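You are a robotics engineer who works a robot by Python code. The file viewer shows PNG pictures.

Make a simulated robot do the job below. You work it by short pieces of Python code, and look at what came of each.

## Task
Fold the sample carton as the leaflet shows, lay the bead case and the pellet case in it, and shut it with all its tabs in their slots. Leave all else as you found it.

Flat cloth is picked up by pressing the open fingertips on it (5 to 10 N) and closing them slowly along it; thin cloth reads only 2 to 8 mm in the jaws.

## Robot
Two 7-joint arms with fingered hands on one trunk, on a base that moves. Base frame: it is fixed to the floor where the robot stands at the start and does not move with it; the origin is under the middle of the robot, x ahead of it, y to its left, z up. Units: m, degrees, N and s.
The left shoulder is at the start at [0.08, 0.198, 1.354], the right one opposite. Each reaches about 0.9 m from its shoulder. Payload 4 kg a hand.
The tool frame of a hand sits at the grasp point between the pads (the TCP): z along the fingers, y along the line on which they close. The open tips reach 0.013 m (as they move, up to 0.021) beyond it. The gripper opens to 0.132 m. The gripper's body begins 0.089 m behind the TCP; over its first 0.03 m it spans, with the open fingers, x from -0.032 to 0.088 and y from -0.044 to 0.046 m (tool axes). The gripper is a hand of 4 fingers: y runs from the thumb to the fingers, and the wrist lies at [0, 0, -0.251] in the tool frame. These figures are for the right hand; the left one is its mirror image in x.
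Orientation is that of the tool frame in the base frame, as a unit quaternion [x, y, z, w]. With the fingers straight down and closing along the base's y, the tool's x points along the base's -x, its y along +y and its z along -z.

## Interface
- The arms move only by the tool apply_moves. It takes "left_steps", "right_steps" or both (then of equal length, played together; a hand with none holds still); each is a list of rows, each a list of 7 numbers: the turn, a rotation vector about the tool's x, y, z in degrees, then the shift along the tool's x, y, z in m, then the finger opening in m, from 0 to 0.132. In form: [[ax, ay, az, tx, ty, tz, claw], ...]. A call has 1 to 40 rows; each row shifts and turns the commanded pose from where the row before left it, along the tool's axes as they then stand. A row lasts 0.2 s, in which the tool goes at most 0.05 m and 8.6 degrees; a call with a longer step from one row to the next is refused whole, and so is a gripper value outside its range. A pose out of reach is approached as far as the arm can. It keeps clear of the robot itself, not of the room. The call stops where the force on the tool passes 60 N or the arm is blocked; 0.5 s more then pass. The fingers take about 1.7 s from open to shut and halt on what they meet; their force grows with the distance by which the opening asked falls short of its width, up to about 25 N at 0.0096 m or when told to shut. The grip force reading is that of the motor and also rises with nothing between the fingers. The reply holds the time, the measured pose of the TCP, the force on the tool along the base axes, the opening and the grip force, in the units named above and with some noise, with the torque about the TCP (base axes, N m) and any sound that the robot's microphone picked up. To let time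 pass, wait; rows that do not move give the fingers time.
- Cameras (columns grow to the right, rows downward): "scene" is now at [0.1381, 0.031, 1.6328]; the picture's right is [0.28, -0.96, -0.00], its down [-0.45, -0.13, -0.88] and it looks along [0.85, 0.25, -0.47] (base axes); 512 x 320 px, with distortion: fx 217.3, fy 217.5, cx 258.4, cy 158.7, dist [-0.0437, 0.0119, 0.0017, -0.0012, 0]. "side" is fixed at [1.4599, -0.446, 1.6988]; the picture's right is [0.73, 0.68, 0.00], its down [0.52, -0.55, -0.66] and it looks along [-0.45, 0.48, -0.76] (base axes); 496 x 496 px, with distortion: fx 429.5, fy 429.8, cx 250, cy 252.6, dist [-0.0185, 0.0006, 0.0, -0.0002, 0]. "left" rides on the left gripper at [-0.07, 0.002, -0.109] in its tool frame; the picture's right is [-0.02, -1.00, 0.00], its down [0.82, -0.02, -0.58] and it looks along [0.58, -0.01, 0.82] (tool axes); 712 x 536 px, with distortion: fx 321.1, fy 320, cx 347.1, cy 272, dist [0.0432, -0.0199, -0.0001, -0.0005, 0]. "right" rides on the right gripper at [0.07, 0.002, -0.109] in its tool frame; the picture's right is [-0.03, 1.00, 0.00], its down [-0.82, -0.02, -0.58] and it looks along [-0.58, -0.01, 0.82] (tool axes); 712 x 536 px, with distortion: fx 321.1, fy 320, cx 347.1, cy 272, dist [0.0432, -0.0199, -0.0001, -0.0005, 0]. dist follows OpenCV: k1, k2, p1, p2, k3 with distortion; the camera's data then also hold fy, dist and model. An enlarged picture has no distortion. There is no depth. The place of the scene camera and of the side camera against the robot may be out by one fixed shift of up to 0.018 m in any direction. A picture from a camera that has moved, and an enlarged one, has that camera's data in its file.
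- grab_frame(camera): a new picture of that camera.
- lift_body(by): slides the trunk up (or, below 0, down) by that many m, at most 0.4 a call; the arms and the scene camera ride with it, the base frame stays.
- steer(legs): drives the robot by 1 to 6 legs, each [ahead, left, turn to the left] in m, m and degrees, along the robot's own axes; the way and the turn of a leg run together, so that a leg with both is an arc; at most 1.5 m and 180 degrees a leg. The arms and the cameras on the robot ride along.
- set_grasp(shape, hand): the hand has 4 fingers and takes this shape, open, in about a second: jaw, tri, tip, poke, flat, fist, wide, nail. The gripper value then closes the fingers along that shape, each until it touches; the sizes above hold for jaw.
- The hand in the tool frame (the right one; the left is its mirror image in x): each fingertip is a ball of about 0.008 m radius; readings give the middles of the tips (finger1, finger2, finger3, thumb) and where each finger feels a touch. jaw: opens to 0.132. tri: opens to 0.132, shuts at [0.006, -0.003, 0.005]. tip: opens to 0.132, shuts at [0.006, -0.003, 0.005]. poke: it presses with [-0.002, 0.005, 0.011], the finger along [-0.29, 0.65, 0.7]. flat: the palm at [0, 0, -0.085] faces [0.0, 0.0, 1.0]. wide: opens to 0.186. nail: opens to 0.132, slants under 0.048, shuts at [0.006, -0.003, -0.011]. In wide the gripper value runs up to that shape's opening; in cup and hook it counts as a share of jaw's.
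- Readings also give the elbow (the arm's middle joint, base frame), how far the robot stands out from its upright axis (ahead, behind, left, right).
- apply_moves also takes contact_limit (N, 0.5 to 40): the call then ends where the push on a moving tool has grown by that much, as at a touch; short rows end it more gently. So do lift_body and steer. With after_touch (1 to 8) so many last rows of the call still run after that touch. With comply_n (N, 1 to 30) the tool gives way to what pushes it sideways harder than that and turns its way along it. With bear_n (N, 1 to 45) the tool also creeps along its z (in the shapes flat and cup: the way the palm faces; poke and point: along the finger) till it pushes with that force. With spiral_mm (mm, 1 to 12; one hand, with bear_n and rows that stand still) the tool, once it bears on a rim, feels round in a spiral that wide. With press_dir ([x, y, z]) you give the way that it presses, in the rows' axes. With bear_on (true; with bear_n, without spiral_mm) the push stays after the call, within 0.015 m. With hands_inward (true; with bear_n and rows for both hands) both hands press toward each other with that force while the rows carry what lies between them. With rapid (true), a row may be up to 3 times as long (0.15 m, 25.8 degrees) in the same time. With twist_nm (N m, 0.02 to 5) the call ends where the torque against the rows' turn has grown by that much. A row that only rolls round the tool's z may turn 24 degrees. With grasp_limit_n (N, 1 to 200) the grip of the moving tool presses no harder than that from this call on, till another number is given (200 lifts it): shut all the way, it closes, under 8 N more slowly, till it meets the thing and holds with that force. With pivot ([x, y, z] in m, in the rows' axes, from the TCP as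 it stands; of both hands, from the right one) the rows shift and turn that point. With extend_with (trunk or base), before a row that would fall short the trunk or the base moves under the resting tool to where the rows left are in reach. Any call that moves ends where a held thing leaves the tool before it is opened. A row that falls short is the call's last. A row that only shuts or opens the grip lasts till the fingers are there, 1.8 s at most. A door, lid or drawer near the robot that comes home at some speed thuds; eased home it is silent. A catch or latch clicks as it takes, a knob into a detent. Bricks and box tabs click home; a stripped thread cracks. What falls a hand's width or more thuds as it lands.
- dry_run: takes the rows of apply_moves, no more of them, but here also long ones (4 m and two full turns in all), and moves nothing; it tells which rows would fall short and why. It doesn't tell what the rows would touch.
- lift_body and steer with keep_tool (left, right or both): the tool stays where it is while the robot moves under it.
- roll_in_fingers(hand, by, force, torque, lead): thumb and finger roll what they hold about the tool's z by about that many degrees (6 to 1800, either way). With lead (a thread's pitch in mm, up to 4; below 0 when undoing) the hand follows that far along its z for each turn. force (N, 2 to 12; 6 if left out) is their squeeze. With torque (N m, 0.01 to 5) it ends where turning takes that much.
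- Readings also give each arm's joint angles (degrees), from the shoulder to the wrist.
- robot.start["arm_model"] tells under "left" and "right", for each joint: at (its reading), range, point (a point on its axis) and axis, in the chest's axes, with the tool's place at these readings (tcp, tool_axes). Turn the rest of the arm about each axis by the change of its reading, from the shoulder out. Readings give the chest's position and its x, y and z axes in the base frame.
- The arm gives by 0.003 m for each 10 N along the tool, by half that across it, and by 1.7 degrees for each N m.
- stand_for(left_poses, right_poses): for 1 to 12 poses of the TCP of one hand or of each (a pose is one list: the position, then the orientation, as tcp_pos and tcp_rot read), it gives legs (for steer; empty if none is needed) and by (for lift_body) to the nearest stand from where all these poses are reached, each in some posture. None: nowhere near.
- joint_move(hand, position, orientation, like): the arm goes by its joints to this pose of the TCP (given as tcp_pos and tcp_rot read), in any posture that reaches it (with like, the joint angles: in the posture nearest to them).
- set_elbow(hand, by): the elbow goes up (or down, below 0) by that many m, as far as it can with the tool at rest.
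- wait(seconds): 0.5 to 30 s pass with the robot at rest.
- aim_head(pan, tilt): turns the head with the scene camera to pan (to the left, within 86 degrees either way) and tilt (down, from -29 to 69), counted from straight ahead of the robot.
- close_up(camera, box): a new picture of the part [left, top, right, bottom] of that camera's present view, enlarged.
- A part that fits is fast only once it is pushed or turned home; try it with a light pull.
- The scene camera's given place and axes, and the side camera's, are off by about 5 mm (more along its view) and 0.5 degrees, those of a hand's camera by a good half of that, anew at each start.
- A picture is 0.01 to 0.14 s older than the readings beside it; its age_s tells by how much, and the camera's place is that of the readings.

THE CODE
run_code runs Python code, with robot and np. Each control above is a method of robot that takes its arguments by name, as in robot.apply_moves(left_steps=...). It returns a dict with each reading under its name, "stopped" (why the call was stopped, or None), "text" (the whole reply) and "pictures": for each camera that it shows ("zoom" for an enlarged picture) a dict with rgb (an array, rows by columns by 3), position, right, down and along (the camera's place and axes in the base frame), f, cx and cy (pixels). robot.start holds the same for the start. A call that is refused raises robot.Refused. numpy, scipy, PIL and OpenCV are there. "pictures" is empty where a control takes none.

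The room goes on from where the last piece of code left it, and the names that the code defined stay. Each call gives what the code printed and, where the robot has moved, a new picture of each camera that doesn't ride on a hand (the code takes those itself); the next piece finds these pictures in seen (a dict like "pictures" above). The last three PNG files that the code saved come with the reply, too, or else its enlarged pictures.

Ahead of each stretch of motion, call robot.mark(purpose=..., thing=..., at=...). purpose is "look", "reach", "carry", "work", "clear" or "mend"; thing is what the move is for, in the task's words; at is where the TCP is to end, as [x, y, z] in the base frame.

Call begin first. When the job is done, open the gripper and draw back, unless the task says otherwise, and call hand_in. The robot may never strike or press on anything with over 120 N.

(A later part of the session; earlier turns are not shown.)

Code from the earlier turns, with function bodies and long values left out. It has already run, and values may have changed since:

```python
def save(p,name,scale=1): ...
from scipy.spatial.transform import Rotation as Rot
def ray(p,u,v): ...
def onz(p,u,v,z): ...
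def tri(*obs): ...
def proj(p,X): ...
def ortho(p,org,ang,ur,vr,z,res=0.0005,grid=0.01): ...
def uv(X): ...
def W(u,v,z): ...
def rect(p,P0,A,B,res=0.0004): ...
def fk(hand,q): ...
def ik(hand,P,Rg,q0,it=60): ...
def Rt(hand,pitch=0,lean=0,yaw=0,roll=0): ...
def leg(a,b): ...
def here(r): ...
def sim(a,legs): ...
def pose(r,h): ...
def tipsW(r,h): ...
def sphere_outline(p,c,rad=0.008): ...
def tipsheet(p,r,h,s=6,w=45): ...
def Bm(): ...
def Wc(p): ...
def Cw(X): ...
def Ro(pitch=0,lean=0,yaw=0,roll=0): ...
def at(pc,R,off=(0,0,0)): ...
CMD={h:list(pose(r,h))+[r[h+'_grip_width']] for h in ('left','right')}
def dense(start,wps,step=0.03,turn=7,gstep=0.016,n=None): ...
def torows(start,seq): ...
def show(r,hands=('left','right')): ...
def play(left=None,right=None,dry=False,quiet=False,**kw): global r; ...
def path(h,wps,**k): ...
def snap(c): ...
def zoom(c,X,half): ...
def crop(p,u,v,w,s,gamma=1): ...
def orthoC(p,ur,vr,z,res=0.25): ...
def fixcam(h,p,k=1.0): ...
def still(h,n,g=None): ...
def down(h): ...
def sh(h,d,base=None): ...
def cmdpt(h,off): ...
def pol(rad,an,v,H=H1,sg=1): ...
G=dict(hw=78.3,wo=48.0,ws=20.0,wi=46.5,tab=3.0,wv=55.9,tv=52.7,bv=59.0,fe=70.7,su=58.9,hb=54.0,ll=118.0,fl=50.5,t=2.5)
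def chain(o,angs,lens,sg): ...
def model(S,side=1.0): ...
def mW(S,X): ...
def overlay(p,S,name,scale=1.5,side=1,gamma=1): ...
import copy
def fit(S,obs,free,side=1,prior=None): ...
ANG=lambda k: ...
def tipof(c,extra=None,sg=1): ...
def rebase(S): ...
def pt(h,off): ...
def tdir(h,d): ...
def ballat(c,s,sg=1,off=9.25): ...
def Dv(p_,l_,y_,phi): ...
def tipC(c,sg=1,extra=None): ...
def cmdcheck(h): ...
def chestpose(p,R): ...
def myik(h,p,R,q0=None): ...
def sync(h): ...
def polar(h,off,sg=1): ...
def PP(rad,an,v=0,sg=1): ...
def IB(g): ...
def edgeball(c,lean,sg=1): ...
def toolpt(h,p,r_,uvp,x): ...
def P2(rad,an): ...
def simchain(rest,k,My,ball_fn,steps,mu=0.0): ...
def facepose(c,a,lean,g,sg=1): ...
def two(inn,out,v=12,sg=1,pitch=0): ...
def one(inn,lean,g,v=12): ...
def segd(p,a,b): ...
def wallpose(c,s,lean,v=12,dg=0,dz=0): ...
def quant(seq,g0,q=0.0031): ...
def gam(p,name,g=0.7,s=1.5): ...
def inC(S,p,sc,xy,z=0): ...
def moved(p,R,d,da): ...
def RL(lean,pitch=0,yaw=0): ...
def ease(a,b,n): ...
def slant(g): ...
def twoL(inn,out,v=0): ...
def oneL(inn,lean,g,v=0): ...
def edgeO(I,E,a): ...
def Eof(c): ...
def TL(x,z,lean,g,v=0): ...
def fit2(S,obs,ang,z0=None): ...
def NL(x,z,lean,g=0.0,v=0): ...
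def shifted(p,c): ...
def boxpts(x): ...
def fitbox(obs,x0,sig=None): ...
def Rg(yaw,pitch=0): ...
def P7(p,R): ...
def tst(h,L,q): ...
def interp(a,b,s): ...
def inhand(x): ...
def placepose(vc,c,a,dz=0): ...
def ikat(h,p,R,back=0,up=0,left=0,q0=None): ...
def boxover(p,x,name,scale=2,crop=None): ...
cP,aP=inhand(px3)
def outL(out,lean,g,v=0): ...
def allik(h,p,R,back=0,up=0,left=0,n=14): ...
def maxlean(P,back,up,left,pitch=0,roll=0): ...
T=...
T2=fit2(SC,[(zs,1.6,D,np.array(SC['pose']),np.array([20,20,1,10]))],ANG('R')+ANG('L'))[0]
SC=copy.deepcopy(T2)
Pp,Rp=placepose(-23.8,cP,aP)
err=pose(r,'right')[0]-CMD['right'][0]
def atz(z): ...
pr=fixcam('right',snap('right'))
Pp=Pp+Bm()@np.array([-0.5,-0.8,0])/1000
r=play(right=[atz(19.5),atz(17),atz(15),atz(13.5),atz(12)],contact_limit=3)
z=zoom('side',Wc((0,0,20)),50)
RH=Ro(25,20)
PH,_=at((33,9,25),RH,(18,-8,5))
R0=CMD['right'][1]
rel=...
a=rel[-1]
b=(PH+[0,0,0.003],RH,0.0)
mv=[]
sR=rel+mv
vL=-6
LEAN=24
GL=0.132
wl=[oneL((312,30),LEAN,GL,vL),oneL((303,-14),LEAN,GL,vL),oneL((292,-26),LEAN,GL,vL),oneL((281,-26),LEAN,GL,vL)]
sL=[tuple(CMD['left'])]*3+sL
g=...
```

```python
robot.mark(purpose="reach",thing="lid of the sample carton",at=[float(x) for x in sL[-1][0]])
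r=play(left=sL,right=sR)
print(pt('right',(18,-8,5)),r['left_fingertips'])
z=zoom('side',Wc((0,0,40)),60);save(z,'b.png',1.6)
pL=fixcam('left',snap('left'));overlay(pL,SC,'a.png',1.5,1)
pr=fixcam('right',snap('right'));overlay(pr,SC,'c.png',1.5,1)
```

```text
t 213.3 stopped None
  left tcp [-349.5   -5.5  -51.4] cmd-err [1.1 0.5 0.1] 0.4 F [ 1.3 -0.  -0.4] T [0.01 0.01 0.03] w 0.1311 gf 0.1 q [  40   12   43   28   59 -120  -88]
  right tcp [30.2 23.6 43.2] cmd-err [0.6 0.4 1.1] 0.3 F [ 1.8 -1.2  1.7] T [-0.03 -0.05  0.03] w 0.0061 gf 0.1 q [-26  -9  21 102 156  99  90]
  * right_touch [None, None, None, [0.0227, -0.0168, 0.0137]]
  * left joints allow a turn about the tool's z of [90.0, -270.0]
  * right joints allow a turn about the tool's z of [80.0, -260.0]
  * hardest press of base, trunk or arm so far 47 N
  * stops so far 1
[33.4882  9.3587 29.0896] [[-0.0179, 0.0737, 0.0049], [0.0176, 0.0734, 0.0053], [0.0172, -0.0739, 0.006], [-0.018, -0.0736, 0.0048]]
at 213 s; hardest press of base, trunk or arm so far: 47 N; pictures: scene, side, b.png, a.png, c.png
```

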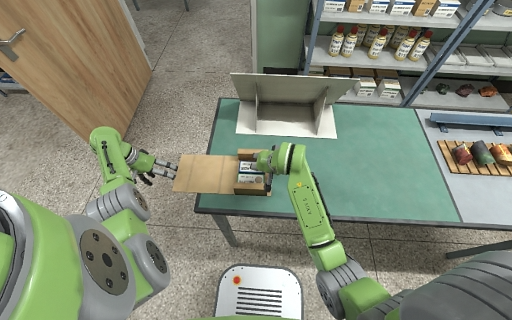

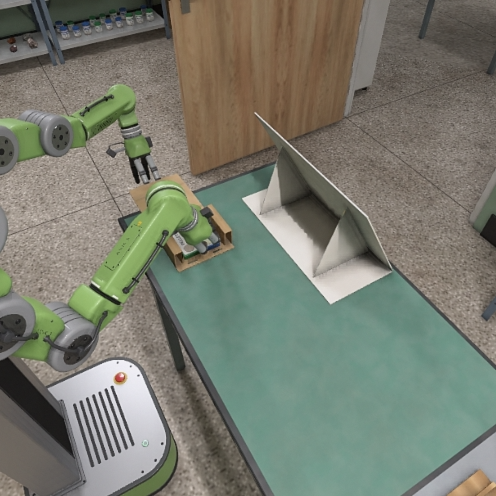

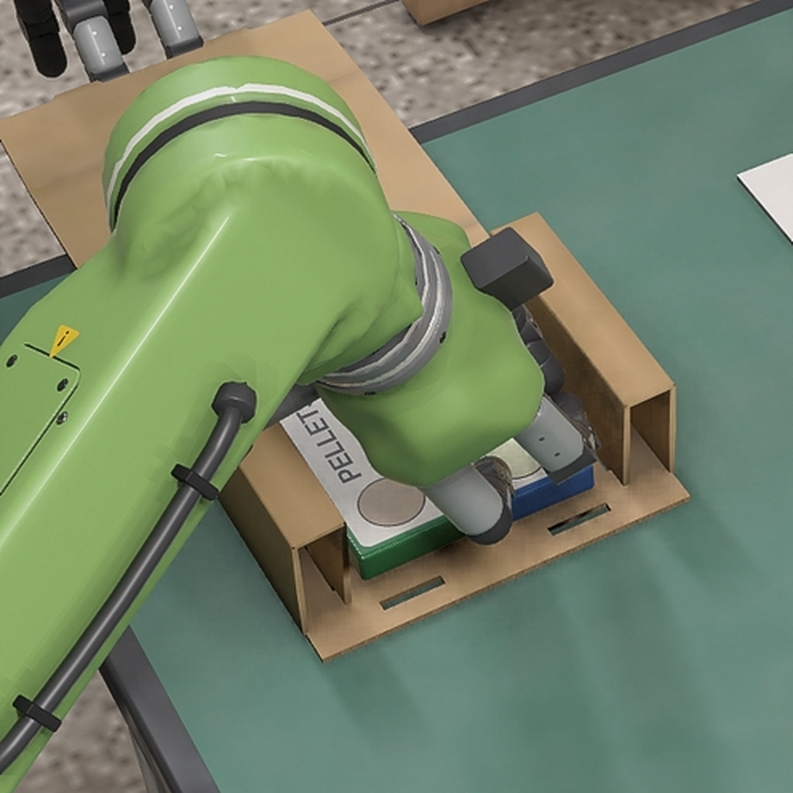

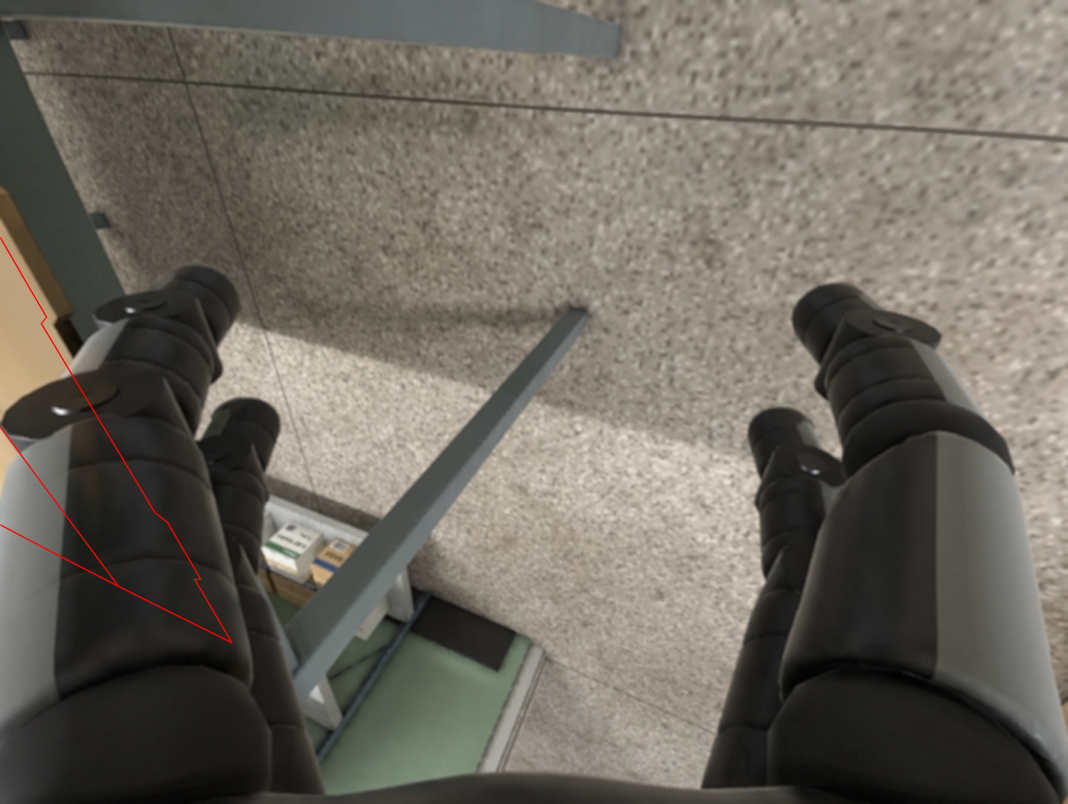

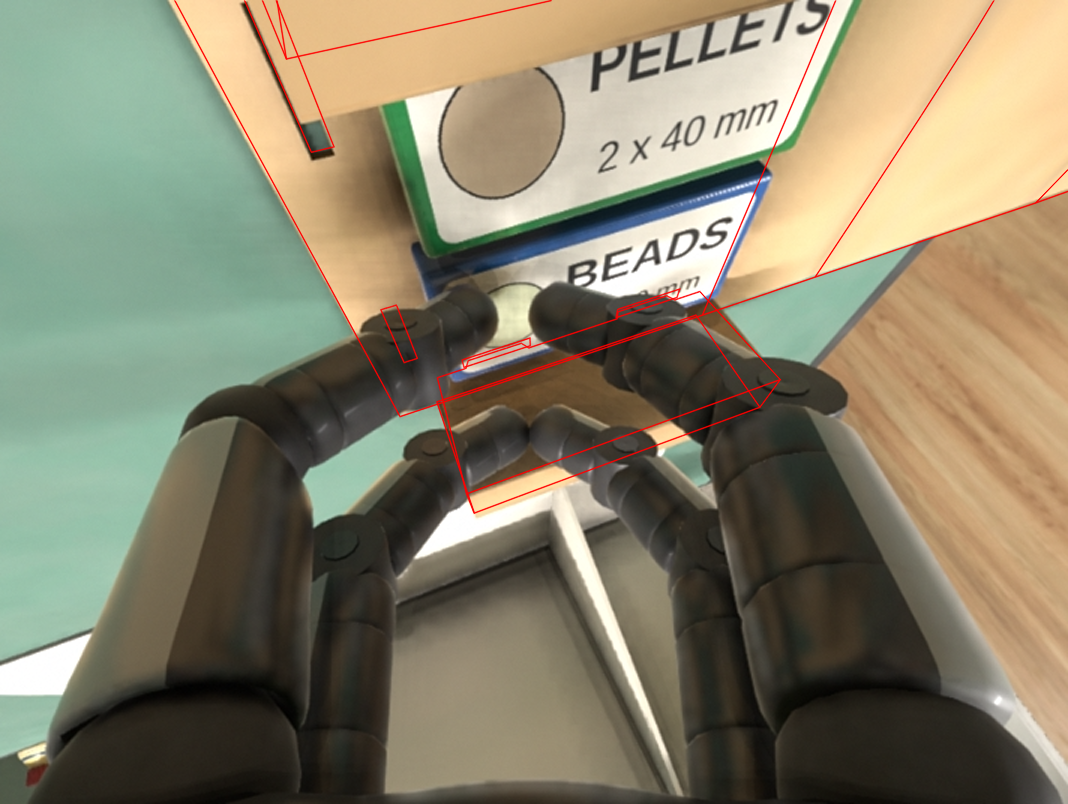

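```python
for nm,xy in (('bead back near',(772,173)),('bead back far',(722,305)),('pellet back far',(795,148)),('pellet front far',(430,259)),('bead front near',(414,262))):
    print(nm,np.round(inC(SC,pr,1.5,xy,15.5),1))
robot.mark(purpose="work",thing="sample carton",at=[float(x) for x in PH])
r=play(right=still('right',3),bear_n=12,bear_on=True,press_dir=down('right'))
print(pt('right',(18,-8,5)),r['right_fingertips'])
pr=fixcam('right',snap('right'));overlay(pr,SC,'c.png',1.5,1)
z=zoom('scene',Wc((-140,0,40)),75);save(z,'b.png',1.8)
```

```text
bead back near [ -4.1 -48.2  15.5]
bead back far [-56.7 -52.4  15.5]
pellet back far [  1.6 -52.2  15.5]
pellet front far [ 0.7 45.2 15.5]
bead front near [ 1.2 48.9 15.5]
t 214.3 stopped None
  right tcp [31.3 23.2 36.3] cmd-err [0. 0. 0.] 0.3 F [3.2 0.2 9. ] T [-0.12 -0.04  0.07] w 0.0 gf 10.0 q [-25  -8  20 101 156  98  90]
  * left_mean force [-0.13, 0.25, -0.36]
  * right_mean force [2.21, -0.53, 6.9]
  * right_still pressing with 12
  * right joints allow a turn about the tool's z of [80.0, -260.0]
  * hardest press of base, trunk or arm so far 47 N
  * stops so far 1
[34.5503  8.9829 22.1564] [[0.0183, 0.0056, 0.0067], [-0.0179, 0.0043, 0.0055], [-0.0177, -0.0049, 0.0054], [0.0179, -0.004, 0.0022]]
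at 214 s; hardest press of base, trunk or arm so far: 47 N; pictures: scene, side, c.png, b.png
```

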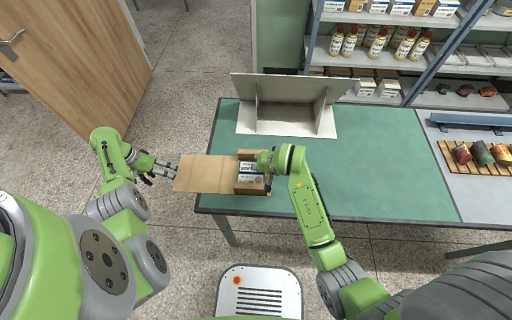

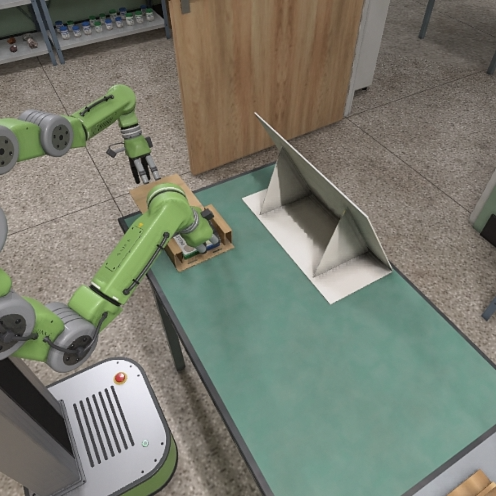

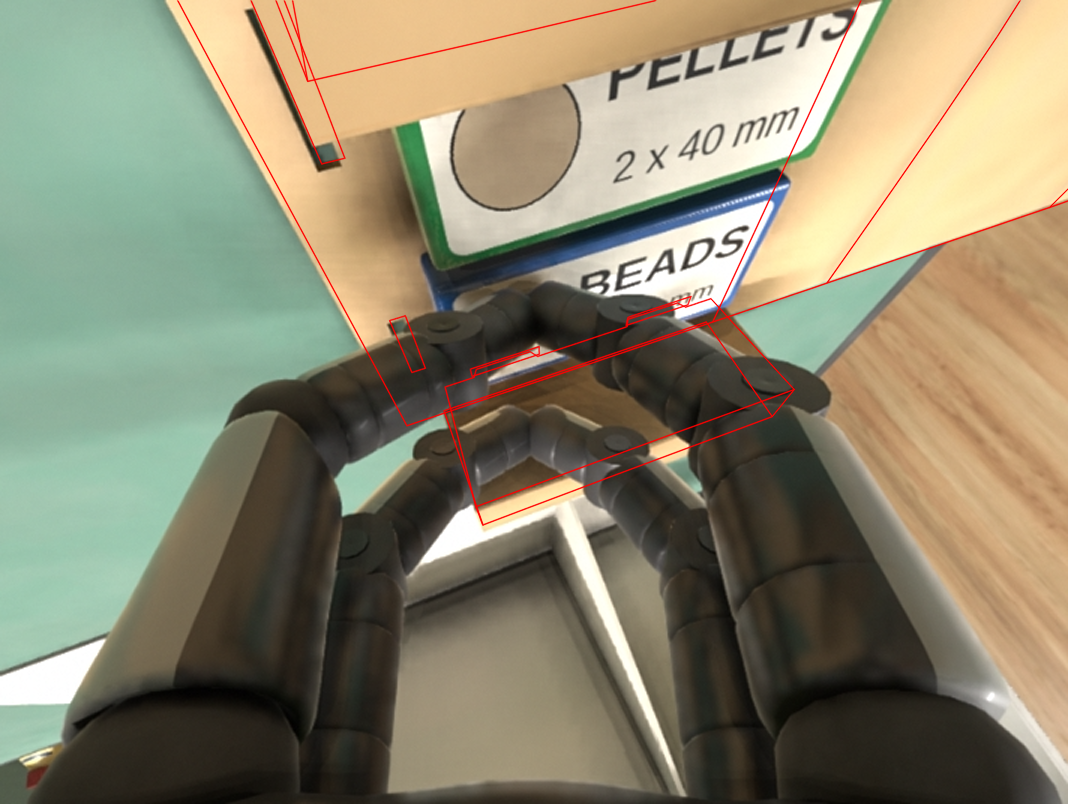

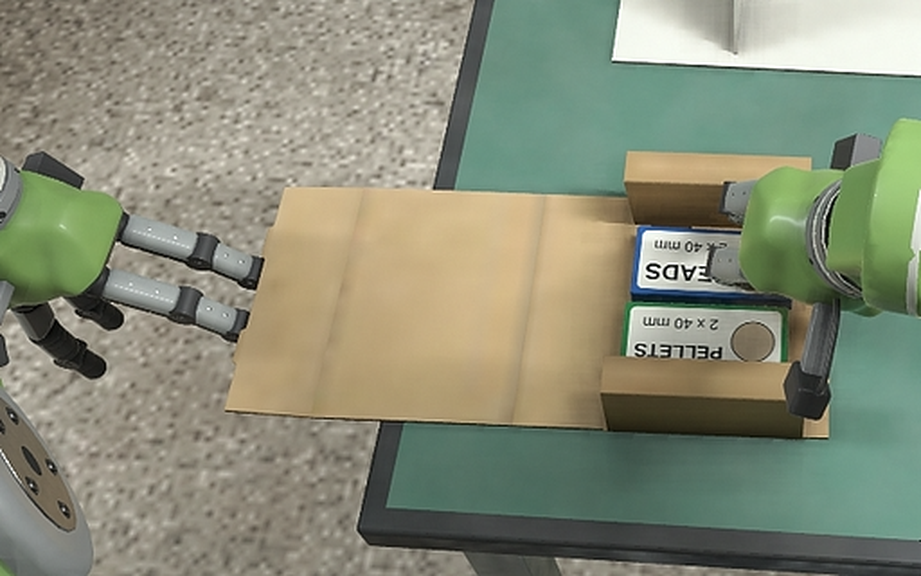

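```python
def spl(pts,n,ez=True):
    from scipy.interpolate import CubicSpline
    pts=np.array(pts,float);s=np.r_[0,np.cumsum(np.linalg.norm(np.diff(pts[:,:2],axis=0),axis=1))];cs=CubicSpline(s/s[-1],pts,bc_type='natural')
    t=np.arange(1,n+1)/n
    if ez: t=0.55*t+0.45*t*t*(3-2*t)
    return cs(t)
Bp=[(281,-26,-6),(276,-16,-6),(274,10,-6),(266,42,-6),(250,72,-5.5),(228,98,-5),(198,120,-4.5)]
s1=[oneL((x,z),LEAN,GL,v) for x,z,v in spl(Bp,13)]
robot.mark(purpose="work",thing="lid of the sample carton",at=[float(x) for x in s1[-1][0]])
play(left=s1,dry=True)
r=play(left=s1);show(r,('right',))
S1=copy.deepcopy(SC);S1['B']=[28,21,6]
z=shifted(zoom('scene',Wc((-110,0,70)),75),'scene');overlay(z,S1,'b.png',2,1)
z2=shifted(zoom('side',Wc((-110,0,70)),85),'side');overlay(z2,S1,'a.png',2,1)
pL=fixcam('left',snap('left'));overlay(pL,S1,'c.png',1.5,-1)
```

```text
13 rows: every row is in reach
left fingertips at the last pose, as now bent (base frame): [[0.635, 0.039, 0.981], [0.646, 0.073, 0.981], [0.517, 0.113, 0.92], [0.506, 0.078, 0.92]]
t 217.3 stopped None
  left tcp [-265.7   -4.9   95.1] cmd-err [ 1.9 -0.4  0.6] 0.4 F [-0.5  0.7 -0.9] T [-0.02  0.02  0.  ] w 0.1309 gf 0.1 q [  31  -13   86   25   77 -142  -60]
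  * left_touch [None, [0.019, 0.0791, -0.0165], None, None]
  * right_still pressing with 12
  * right_touch [None, None, None, [0.0199, -0.0024, 0.0085]]
  * left joints allow a turn about the tool's z of [130.0, -240.0]
  * hardest press of base, trunk or arm so far 47 N
  * stops so far 1
t 217.3 stopped None
  right tcp [30.6 23.8 37.8] cmd-err [-0.6  0.6  1.5] 0.3 F [ 2.7  1.4 11.1] T [-0.14 -0.04  0.05] w 0.0 gf 9.8 q [-25  -8  20 101 156  98  90]
  * left_touch [None, [0.019, 0.0791, -0.0165], None, None]
  * right_still pressing with 12
  * right_touch [None, None, None, [0.0199, -0.0024, 0.0085]]
  * left joints allow a turn about the tool's z of [130.0, -240.0]
  * hardest press of base, trunk or arm so far 47 N
  * stops so far 1
at 217 s; hardest press of base, trunk or arm so far: 47 N; pictures: scene, side, b.png, a.png, c.png
```

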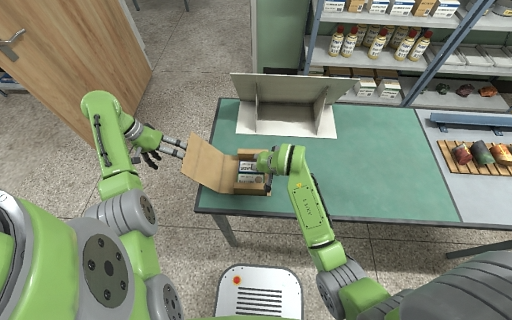

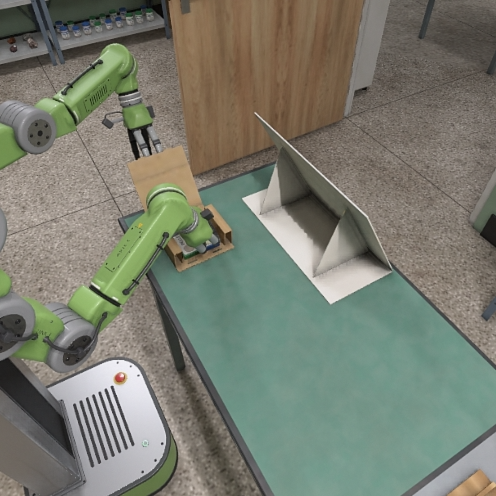

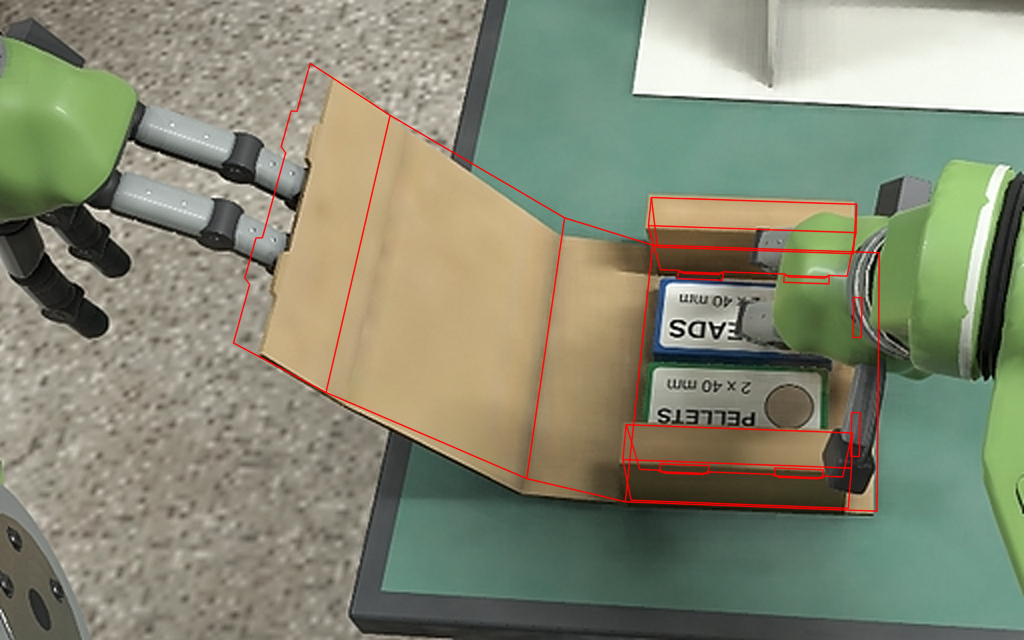

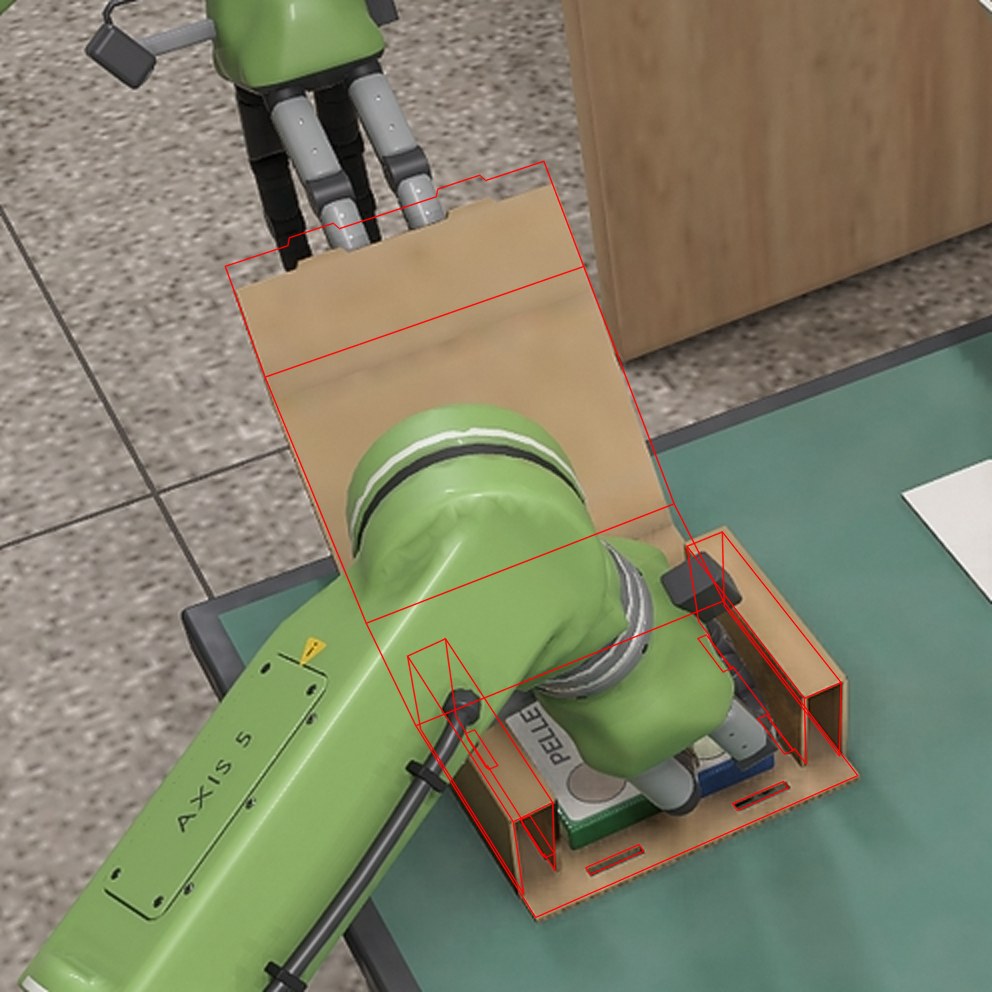

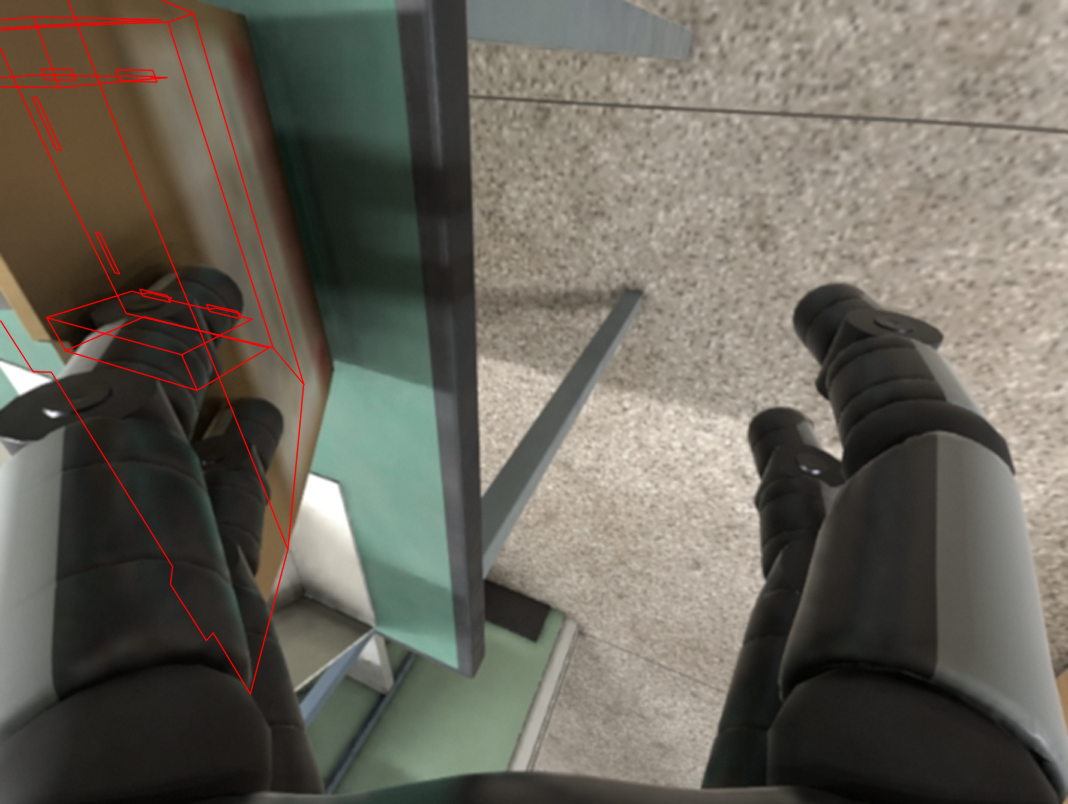

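```python
p0=np.array(SC['pose']);sg=np.array([3,3,1.5,0.5])
Ts=fit2(S1,[(z,2,{'B4l+':(333,78),'B2l+':(560,233),'B4r+':(260,352),'B2r+':(522,492),'Fr+':(876,513),'R2b-':(621,464),'L2b-':(648,197),'L2f-':(856,204)},p0,sg),
 (z2,2,{'B4r+':(235,288),'B4l+':(552,185),'B2l+':(672,528),'Fr+':(536,917),'Fl+':(858,776),'L2f-':(846,680),'L2b-':(724,527),'R2f-':(511,822)},p0,sg)],ANG('B'))
S1['B']=Ts[0]['B'];overlay(z,Ts[0],'b.png',2,1)
def chainB(B):
    P,A=chain((61,1.75),list(B),[54,118,50.5],1);return np.round(P,1).tolist(),np.round(np.degrees(A))
print(chainB(S1['B']))
```

```text
{'R': [92.2, 83.7, 98.2], 'L': [86.8, 93.8, 89.3], 'B': [8.4, 50.2, -5.5], 'pose': [-1.9, -2.3, -1.4, -89.1]} [[-1.2, -1.8, 0.3, -88.9]] res [-0.2 -1.4 -0.7  1.7 -0.4  0.6 -0.8  0.8  0.1  0.1  0.4 -0.3  1.7 -1.   0.2 -1.   0.  -0.2 -1.2 -0.2  0.1  1.3  0.5 -0.4 -0.3 -1.8  0.2  0.8  0.1  0.  -0.5
 -0.7  0.8  0.7 -0.8 -0.1  0.2  0.  -0.1  0.2 -0.2  0.3 -0.1]
([[61.0, 1.8], [114.4, 9.6], [176.0, 110.3], [206.4, 150.6]], array([ 8., 59., 53.]))
at 217 s; hardest press of base, trunk or arm so far: 47 N; pictures: b.png
```

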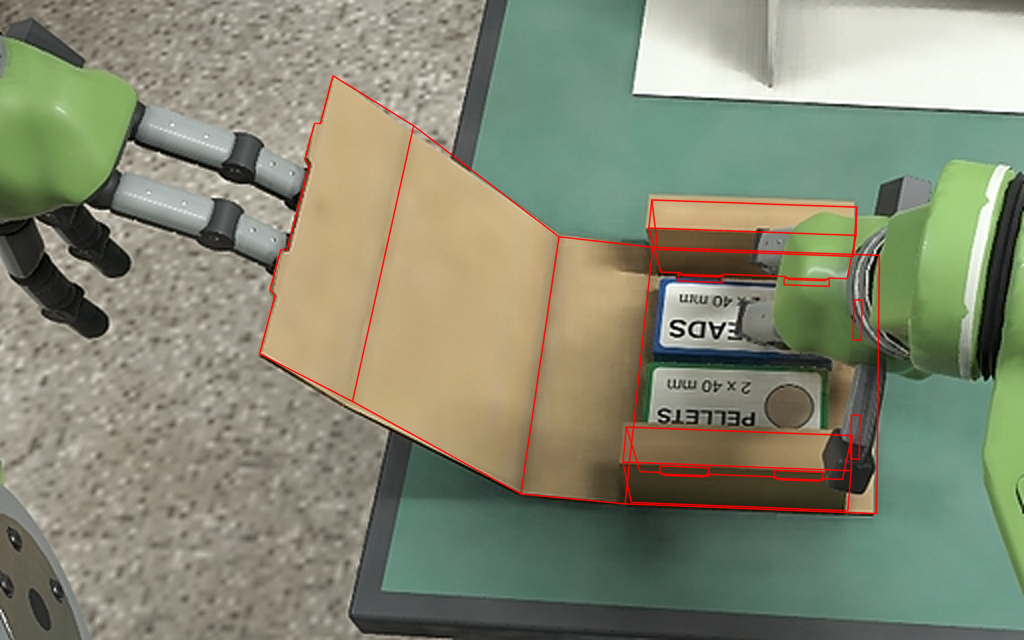

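```python
def pol(rr,a): return (61+rr*np.cos(np.radians(a)),1.75+rr*np.sin(np.radians(a)))
dn=[(196.5,117),(187,101),(175,82),(163,63),(152,46),(143,32),(137,22.5),(134.3,18.3)]
up=[pol(74.8+3.2*k/7,12.6+40*k/7) for k in range(1,8)]
s2=[oneL(p,LEAN,GL,-4) for p in dn]+[oneL(p,LEAN-4*(k+1)/7,GL,-3.5) for k,p in enumerate(up)]
robot.mark(purpose="work",thing="back wall of the sample carton",at=[float(x) for x in s2[-1][0]])
play(left=s2,dry=True)
r=play(left=s2);show(r,('right',))
S1['B']=[45,42,0]
z=shifted(zoom('scene',Wc((-70,0,70)),70),'scene');overlay(z,dict(S1,pose=Ts[0]['pose']),'b.png',2,1)
z2=shifted(zoom('side',Wc((-70,0,90)),85),'side');overlay(z2,dict(S1,pose=Ts[1]['pose']),'a.png',2,1)
pL=fixcam('left',snap('left'));overlay(pL,S1,'c.png',1.5,-1)
```

```text
15 rows: every row is in reach
left fingertips at the last pose, as now bent (base frame): [[0.721, 0.014, 0.924], [0.731, 0.049, 0.924], [0.599, 0.089, 0.873], [0.588, 0.055, 0.874]]
t 220.8 stopped None
  left tcp [-178.9   -3.7   41.1] cmd-err [ 0.7 -0.2 -2. ] 0.5 F [-4.7  0.3 -2.4] T [-0.01  0.16  0.04] w 0.1308 gf 0.0 q [  18  -24   81   40   65 -129  -58]
  * left_touch [[-0.0146, 0.0807, 0.0105], [0.0217, 0.0803, 0.0112], None, None]
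  * right_still pressing with 12
  * right_touch [None, None, None, [0.02, -0.0018, 0.0094]]
  * left joints allow a turn about the tool's z of [140.0, -230.0]
  * hardest press of base, trunk or arm so far 47 N
  * stops so far 1
t 220.8 stopped None
  right tcp [30.9 23.  38.4] cmd-err [-0.4 -0.2  2.1] 0.3 F [ 4.9 -1.  12.4] T [-0.23 -0.09  0.08] w 0.0 gf 9.6 q [-25  -9  22 100 156  98  90]
  * left_touch [[-0.0146, 0.0807, 0.0105], [0.0217, 0.0803, 0.0112], None, None]
  * right_still pressing with 12
  * right_touch [None, None, None, [0.02, -0.0018, 0.0094]]
  * left joints allow a turn about the tool's z of [140.0, -230.0]
  * hardest press of base, trunk or arm so far 47 N
  * stops so far 1
at 221 s; hardest press of base, trunk or arm so far: 47 N; pictures: scene, side, b.png, a.png, c.png
```

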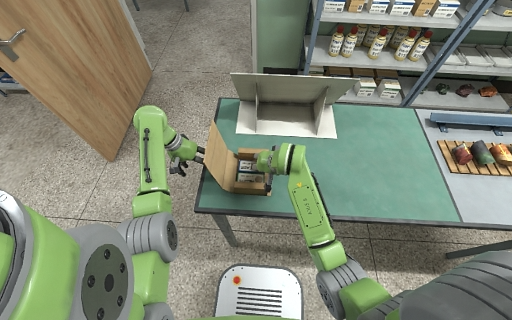

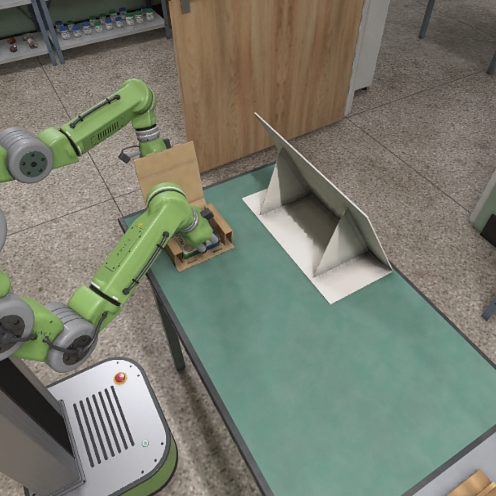

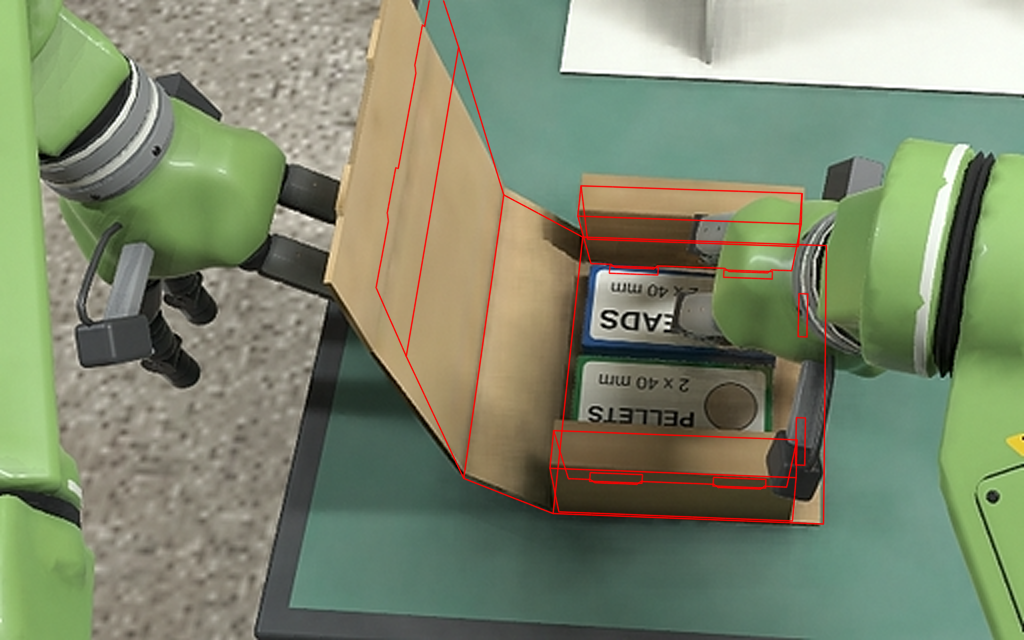

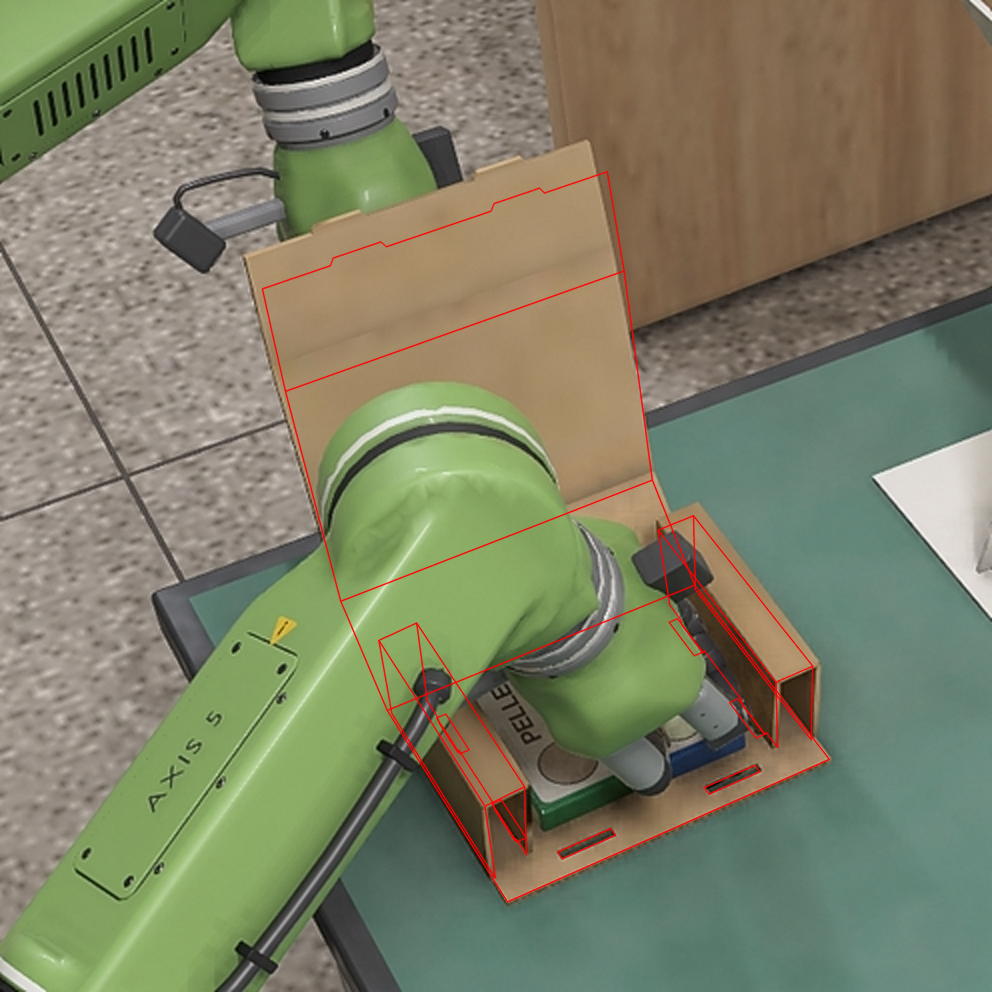

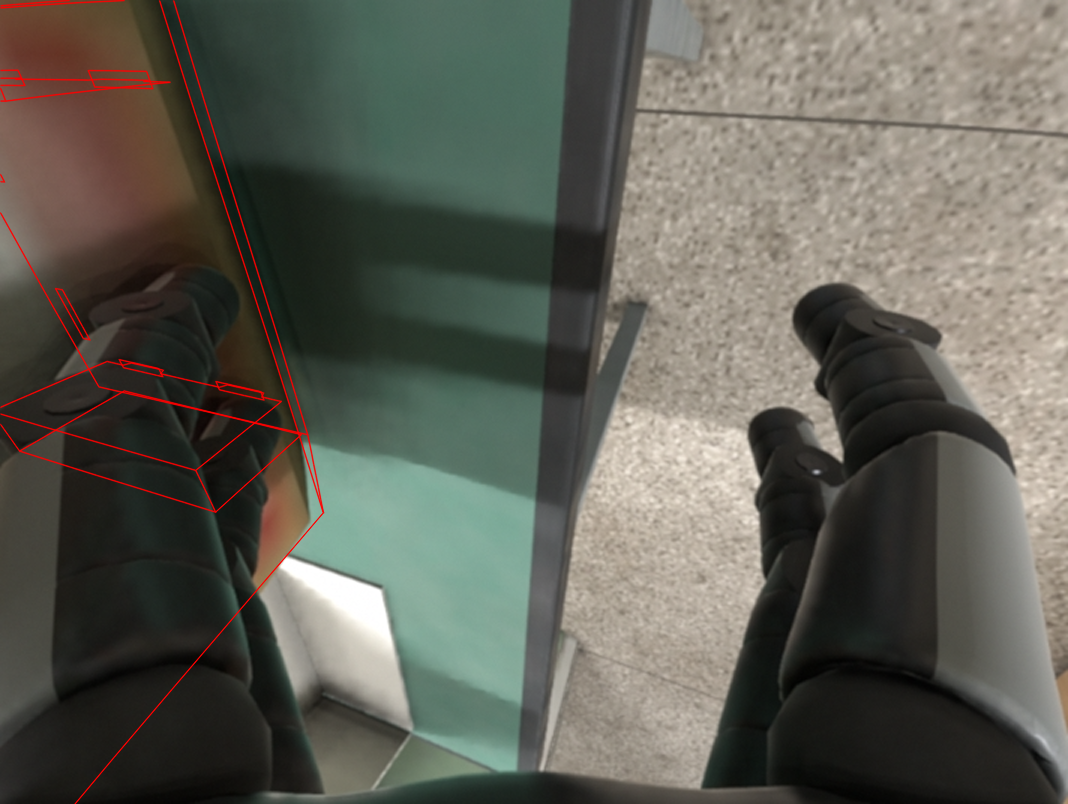

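```python
def mWt(S,X):
    tau,rho=S.get('tilt',(0,0));X=np.array(X,float)
    o=np.array([0,G['fe'],0]);X=Rot.from_euler('xy',[-tau,rho],degrees=True).apply(X-o)+o
    du,dv,dz,da=S['pose'];return Wc(Rot.from_euler('z',da,degrees=True).apply(X)+[du,dv,dz])
mW=mWt
def fit3(S,obs,ang,tilt=True):
    S=copy.deepcopy(S);S.setdefault('tilt',[0.,0.])
    return fit2(S,obs,ang+([('tilt',0),('tilt',1)] if tilt else []))
sg=np.array([2,2,0.7,0.5])
Tt=fit3(S1,[(z,2,{'B2l+':(504,189),'B4r+':(328,282),'B2r+':(463,475),'Fr+':(822,524),'R2b-':(551,459),'R3b-':(555,421),'L2b-':(584,174),'L2f-':(804,187)},np.array(Ts[0]['pose']),sg),
 (z2,2,{'B4r+':(246,258),'B4l+':(590,141),'B2l+':(651,471),'Fr+':(510,903),'Fl+':(830,757),'L2f-':(820,660),'L2b-':(699,502),'R2f-':(483,803)},np.array(Ts[1]['pose']),sg)],[('B',0),('B',1)])
overlay(z,Tt[0],'b.png',2,1);overlay(z2,Tt[1],'a.png',2,1)
print(pt('left',(0,80.5,11)),pt('left',(0,74,5)))
N,_=model(Tt[1],0)
for k in ('B1l','B1r','B2l','B2r','B3l','B4l'): print(k,np.round(Cw(mW(Tt[1],N[k])),1))
```

```text
{'R': [92.2, 83.7, 98.2], 'L': [86.8, 93.8, 89.3], 'B': [43.4, 35.6, 0.0], 'pose': [-2.2, -1.9, -1.5, -89.2], 'tilt': [2.1, 0.1]} [[-1.7, -0.7, 0.6, -88.8]] res [-0.7 -0.5 -0.1 -0.8 -0.4 -1.2  0.3 -0.5  0.2  3.1  0.5 -0.4 -0.3  0.4  0.5  0.1 -0.1  0.2 -0.2 -0.1 -0.1  0.1 -0.5  0.7  0.7 -0.6 -0.4 -1.7  0.3 -0.3 -0.4
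  0.4 -0.2  0.9  0.4  0.9 -0.2  0.5  0.4  0.2 -0.  -0.1  0.   0. ]
[-99.3874  -3.2155  57.7403] [-107.5233   -3.2514   61.2123]
B1l [-62.1  76.5   6.8]
B1r [-59.  -80.4   6.5]
B2l [-100.    75.7   45.3]
B2r [-96.8 -81.3  45.1]
B3l [-118.2   75.1  161.9]
B4l [-125.9   73.4  211.8]
at 221 s; hardest press of base, trunk or arm so far: 47 N; pictures: b.png, a.png
```

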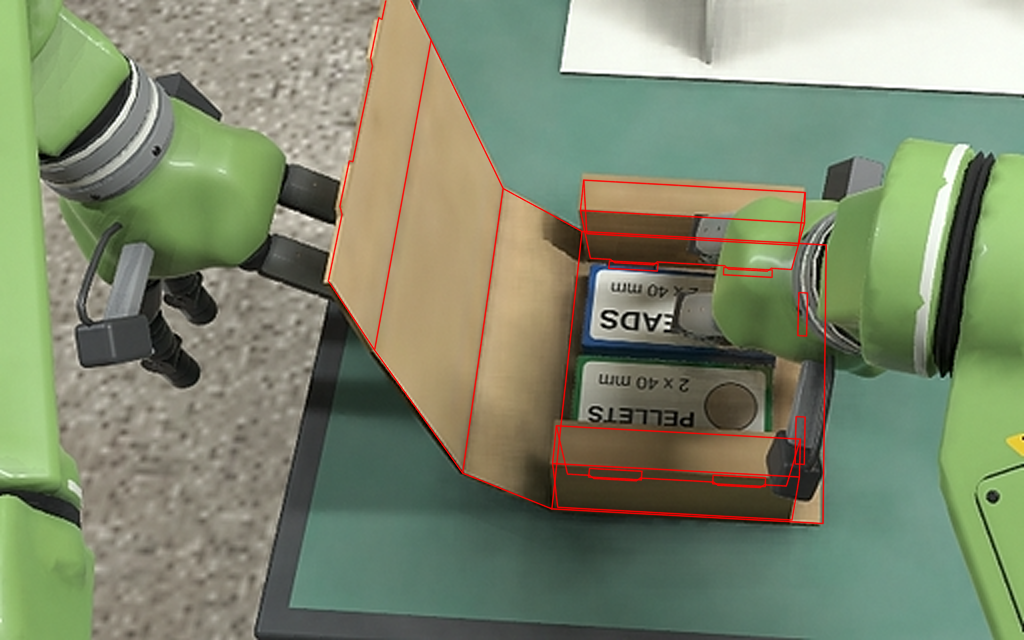

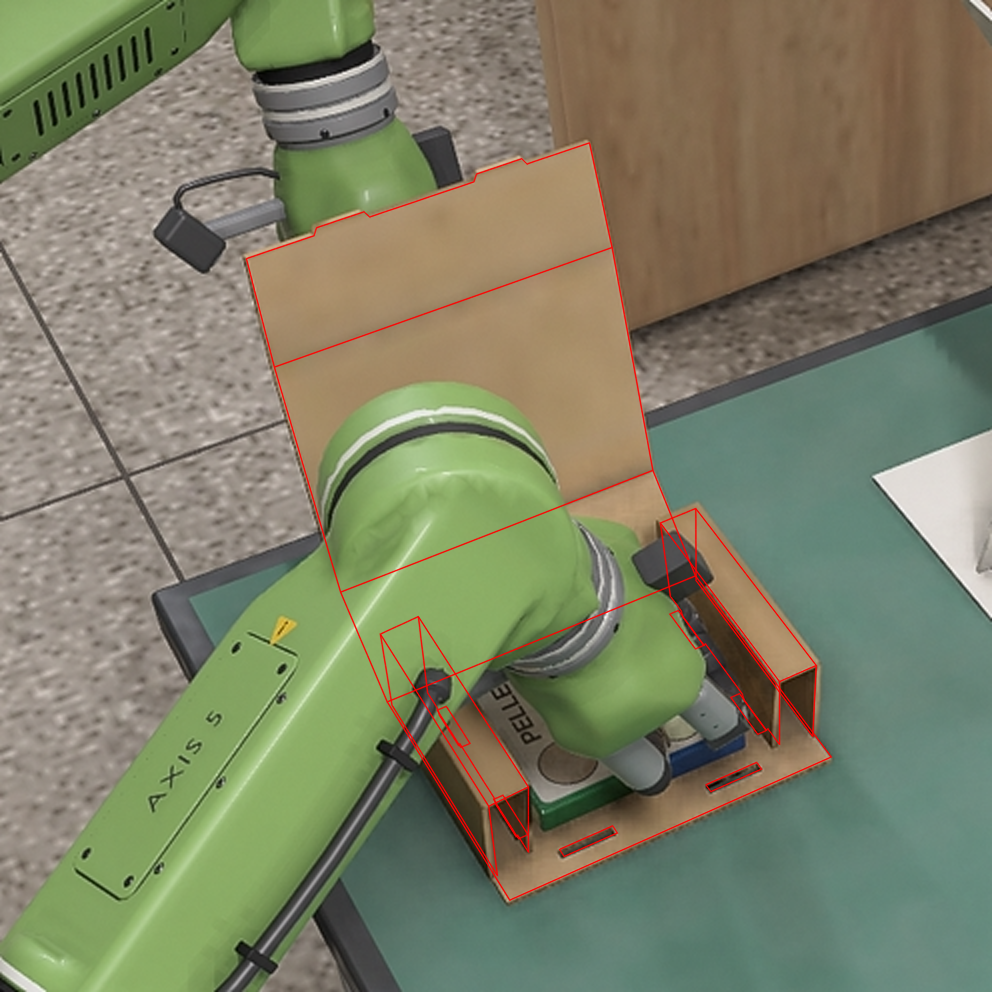

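```python
NT=np.array([0,80.5,11.])
def nailL(x,z,lean,g=0.132,v=-3):
    R=RL(lean);p,R=at((-x,v,z),R,NT+[0,(g-0.132)*500,0]);return (p,R,g)
c0=Cw(CMD['left'][0]+CMD['left'][1]@NT/1000);r0=np.hypot(-c0[0]-60.5,c0[2]-1.75);an0=np.degrees(np.arctan2(c0[2]-1.75,-c0[0]-60.5));print(c0,r0,an0)
s3=[];n=9
for k in range(1,n+1):
    s=k/n;s=1-(1-s)**1.3
    an=an0+(102.5-an0)*s;rr=r0+(65.2-r0)*min(1,s*1.8)
    s3.append(nailL(60.5+rr*np.cos(np.radians(an)),1.75+rr*np.sin(np.radians(an)),20-5*s))
robot.mark(purpose="work",thing="back wall of the sample carton",at=[float(x) for x in s3[-1][0]])
play(left=s3,dry=True)
r=play(left=s3);show(r,('right',))
S1['B']=[92,35,0]
z=shifted(zoom('scene',Wc((-30,0,90)),70),'scene');overlay(z,dict(S1,pose=Ts[0]['pose']),'b.png',2,1)
z2=shifted(zoom('side',Wc((-30,0,110)),85),'side');overlay(z2,dict(S1,pose=Ts[1]['pose']),'a.png',2,1)
pL=fixcam('left',snap('left'));overlay(pL,S1,'c.png',1.5,-1)
```

```text
[-100.2152   -3.5      60.2993] 70.74827829540757 55.85015652092336
9 rows: every row is in reach
left fingertips at the last pose, as now bent (base frame): [[0.773, -0.001, 0.93], [0.784, 0.033, 0.93], [0.647, 0.075, 0.891], [0.636, 0.04, 0.892]]
t 223.0 stopped None
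  left tcp [-128.1   -2.1   58.7] cmd-err [-1.1  0.9  3.5] 1.2 F [-6.9 -0.7  5.2] T [ 0.05 -0.52  0.07] w 0.131 gf 0.0 q [   9  -29   85   44   61 -127  -49]
  * left_touch [[-0.0161, 0.0816, 0.011], [0.0196, 0.0797, 0.0116], None, None]
  * right_still pressing with 12
  * left joints allow a turn about the tool's z of [150.0, -220.0]
  * hardest press of base, trunk or arm so far 47 N
  * stops so far 1
t 223.0 stopped None
  right tcp [30.8 23.9 37.2] cmd-err [-0.4  0.7  0.9] 0.3 F [ 4.2  2.  10.6] T [-0.18  0.01  0.07] w 0.0 gf 10.0 q [-25  -9  21 100 157  97  90]
  * left_touch [[-0.0161, 0.0816, 0.011], [0.0196, 0.0797, 0.0116], None, None]
  * right_still pressing with 12
  * left joints allow a turn about the tool's z of [150.0, -220.0]
  * hardest press of base, trunk or arm so far 47 N
  * stops so far 1
at 223 s; hardest press of base, trunk or arm so far: 47 N; pictures: scene, side, b.png, a.png, c.png
```

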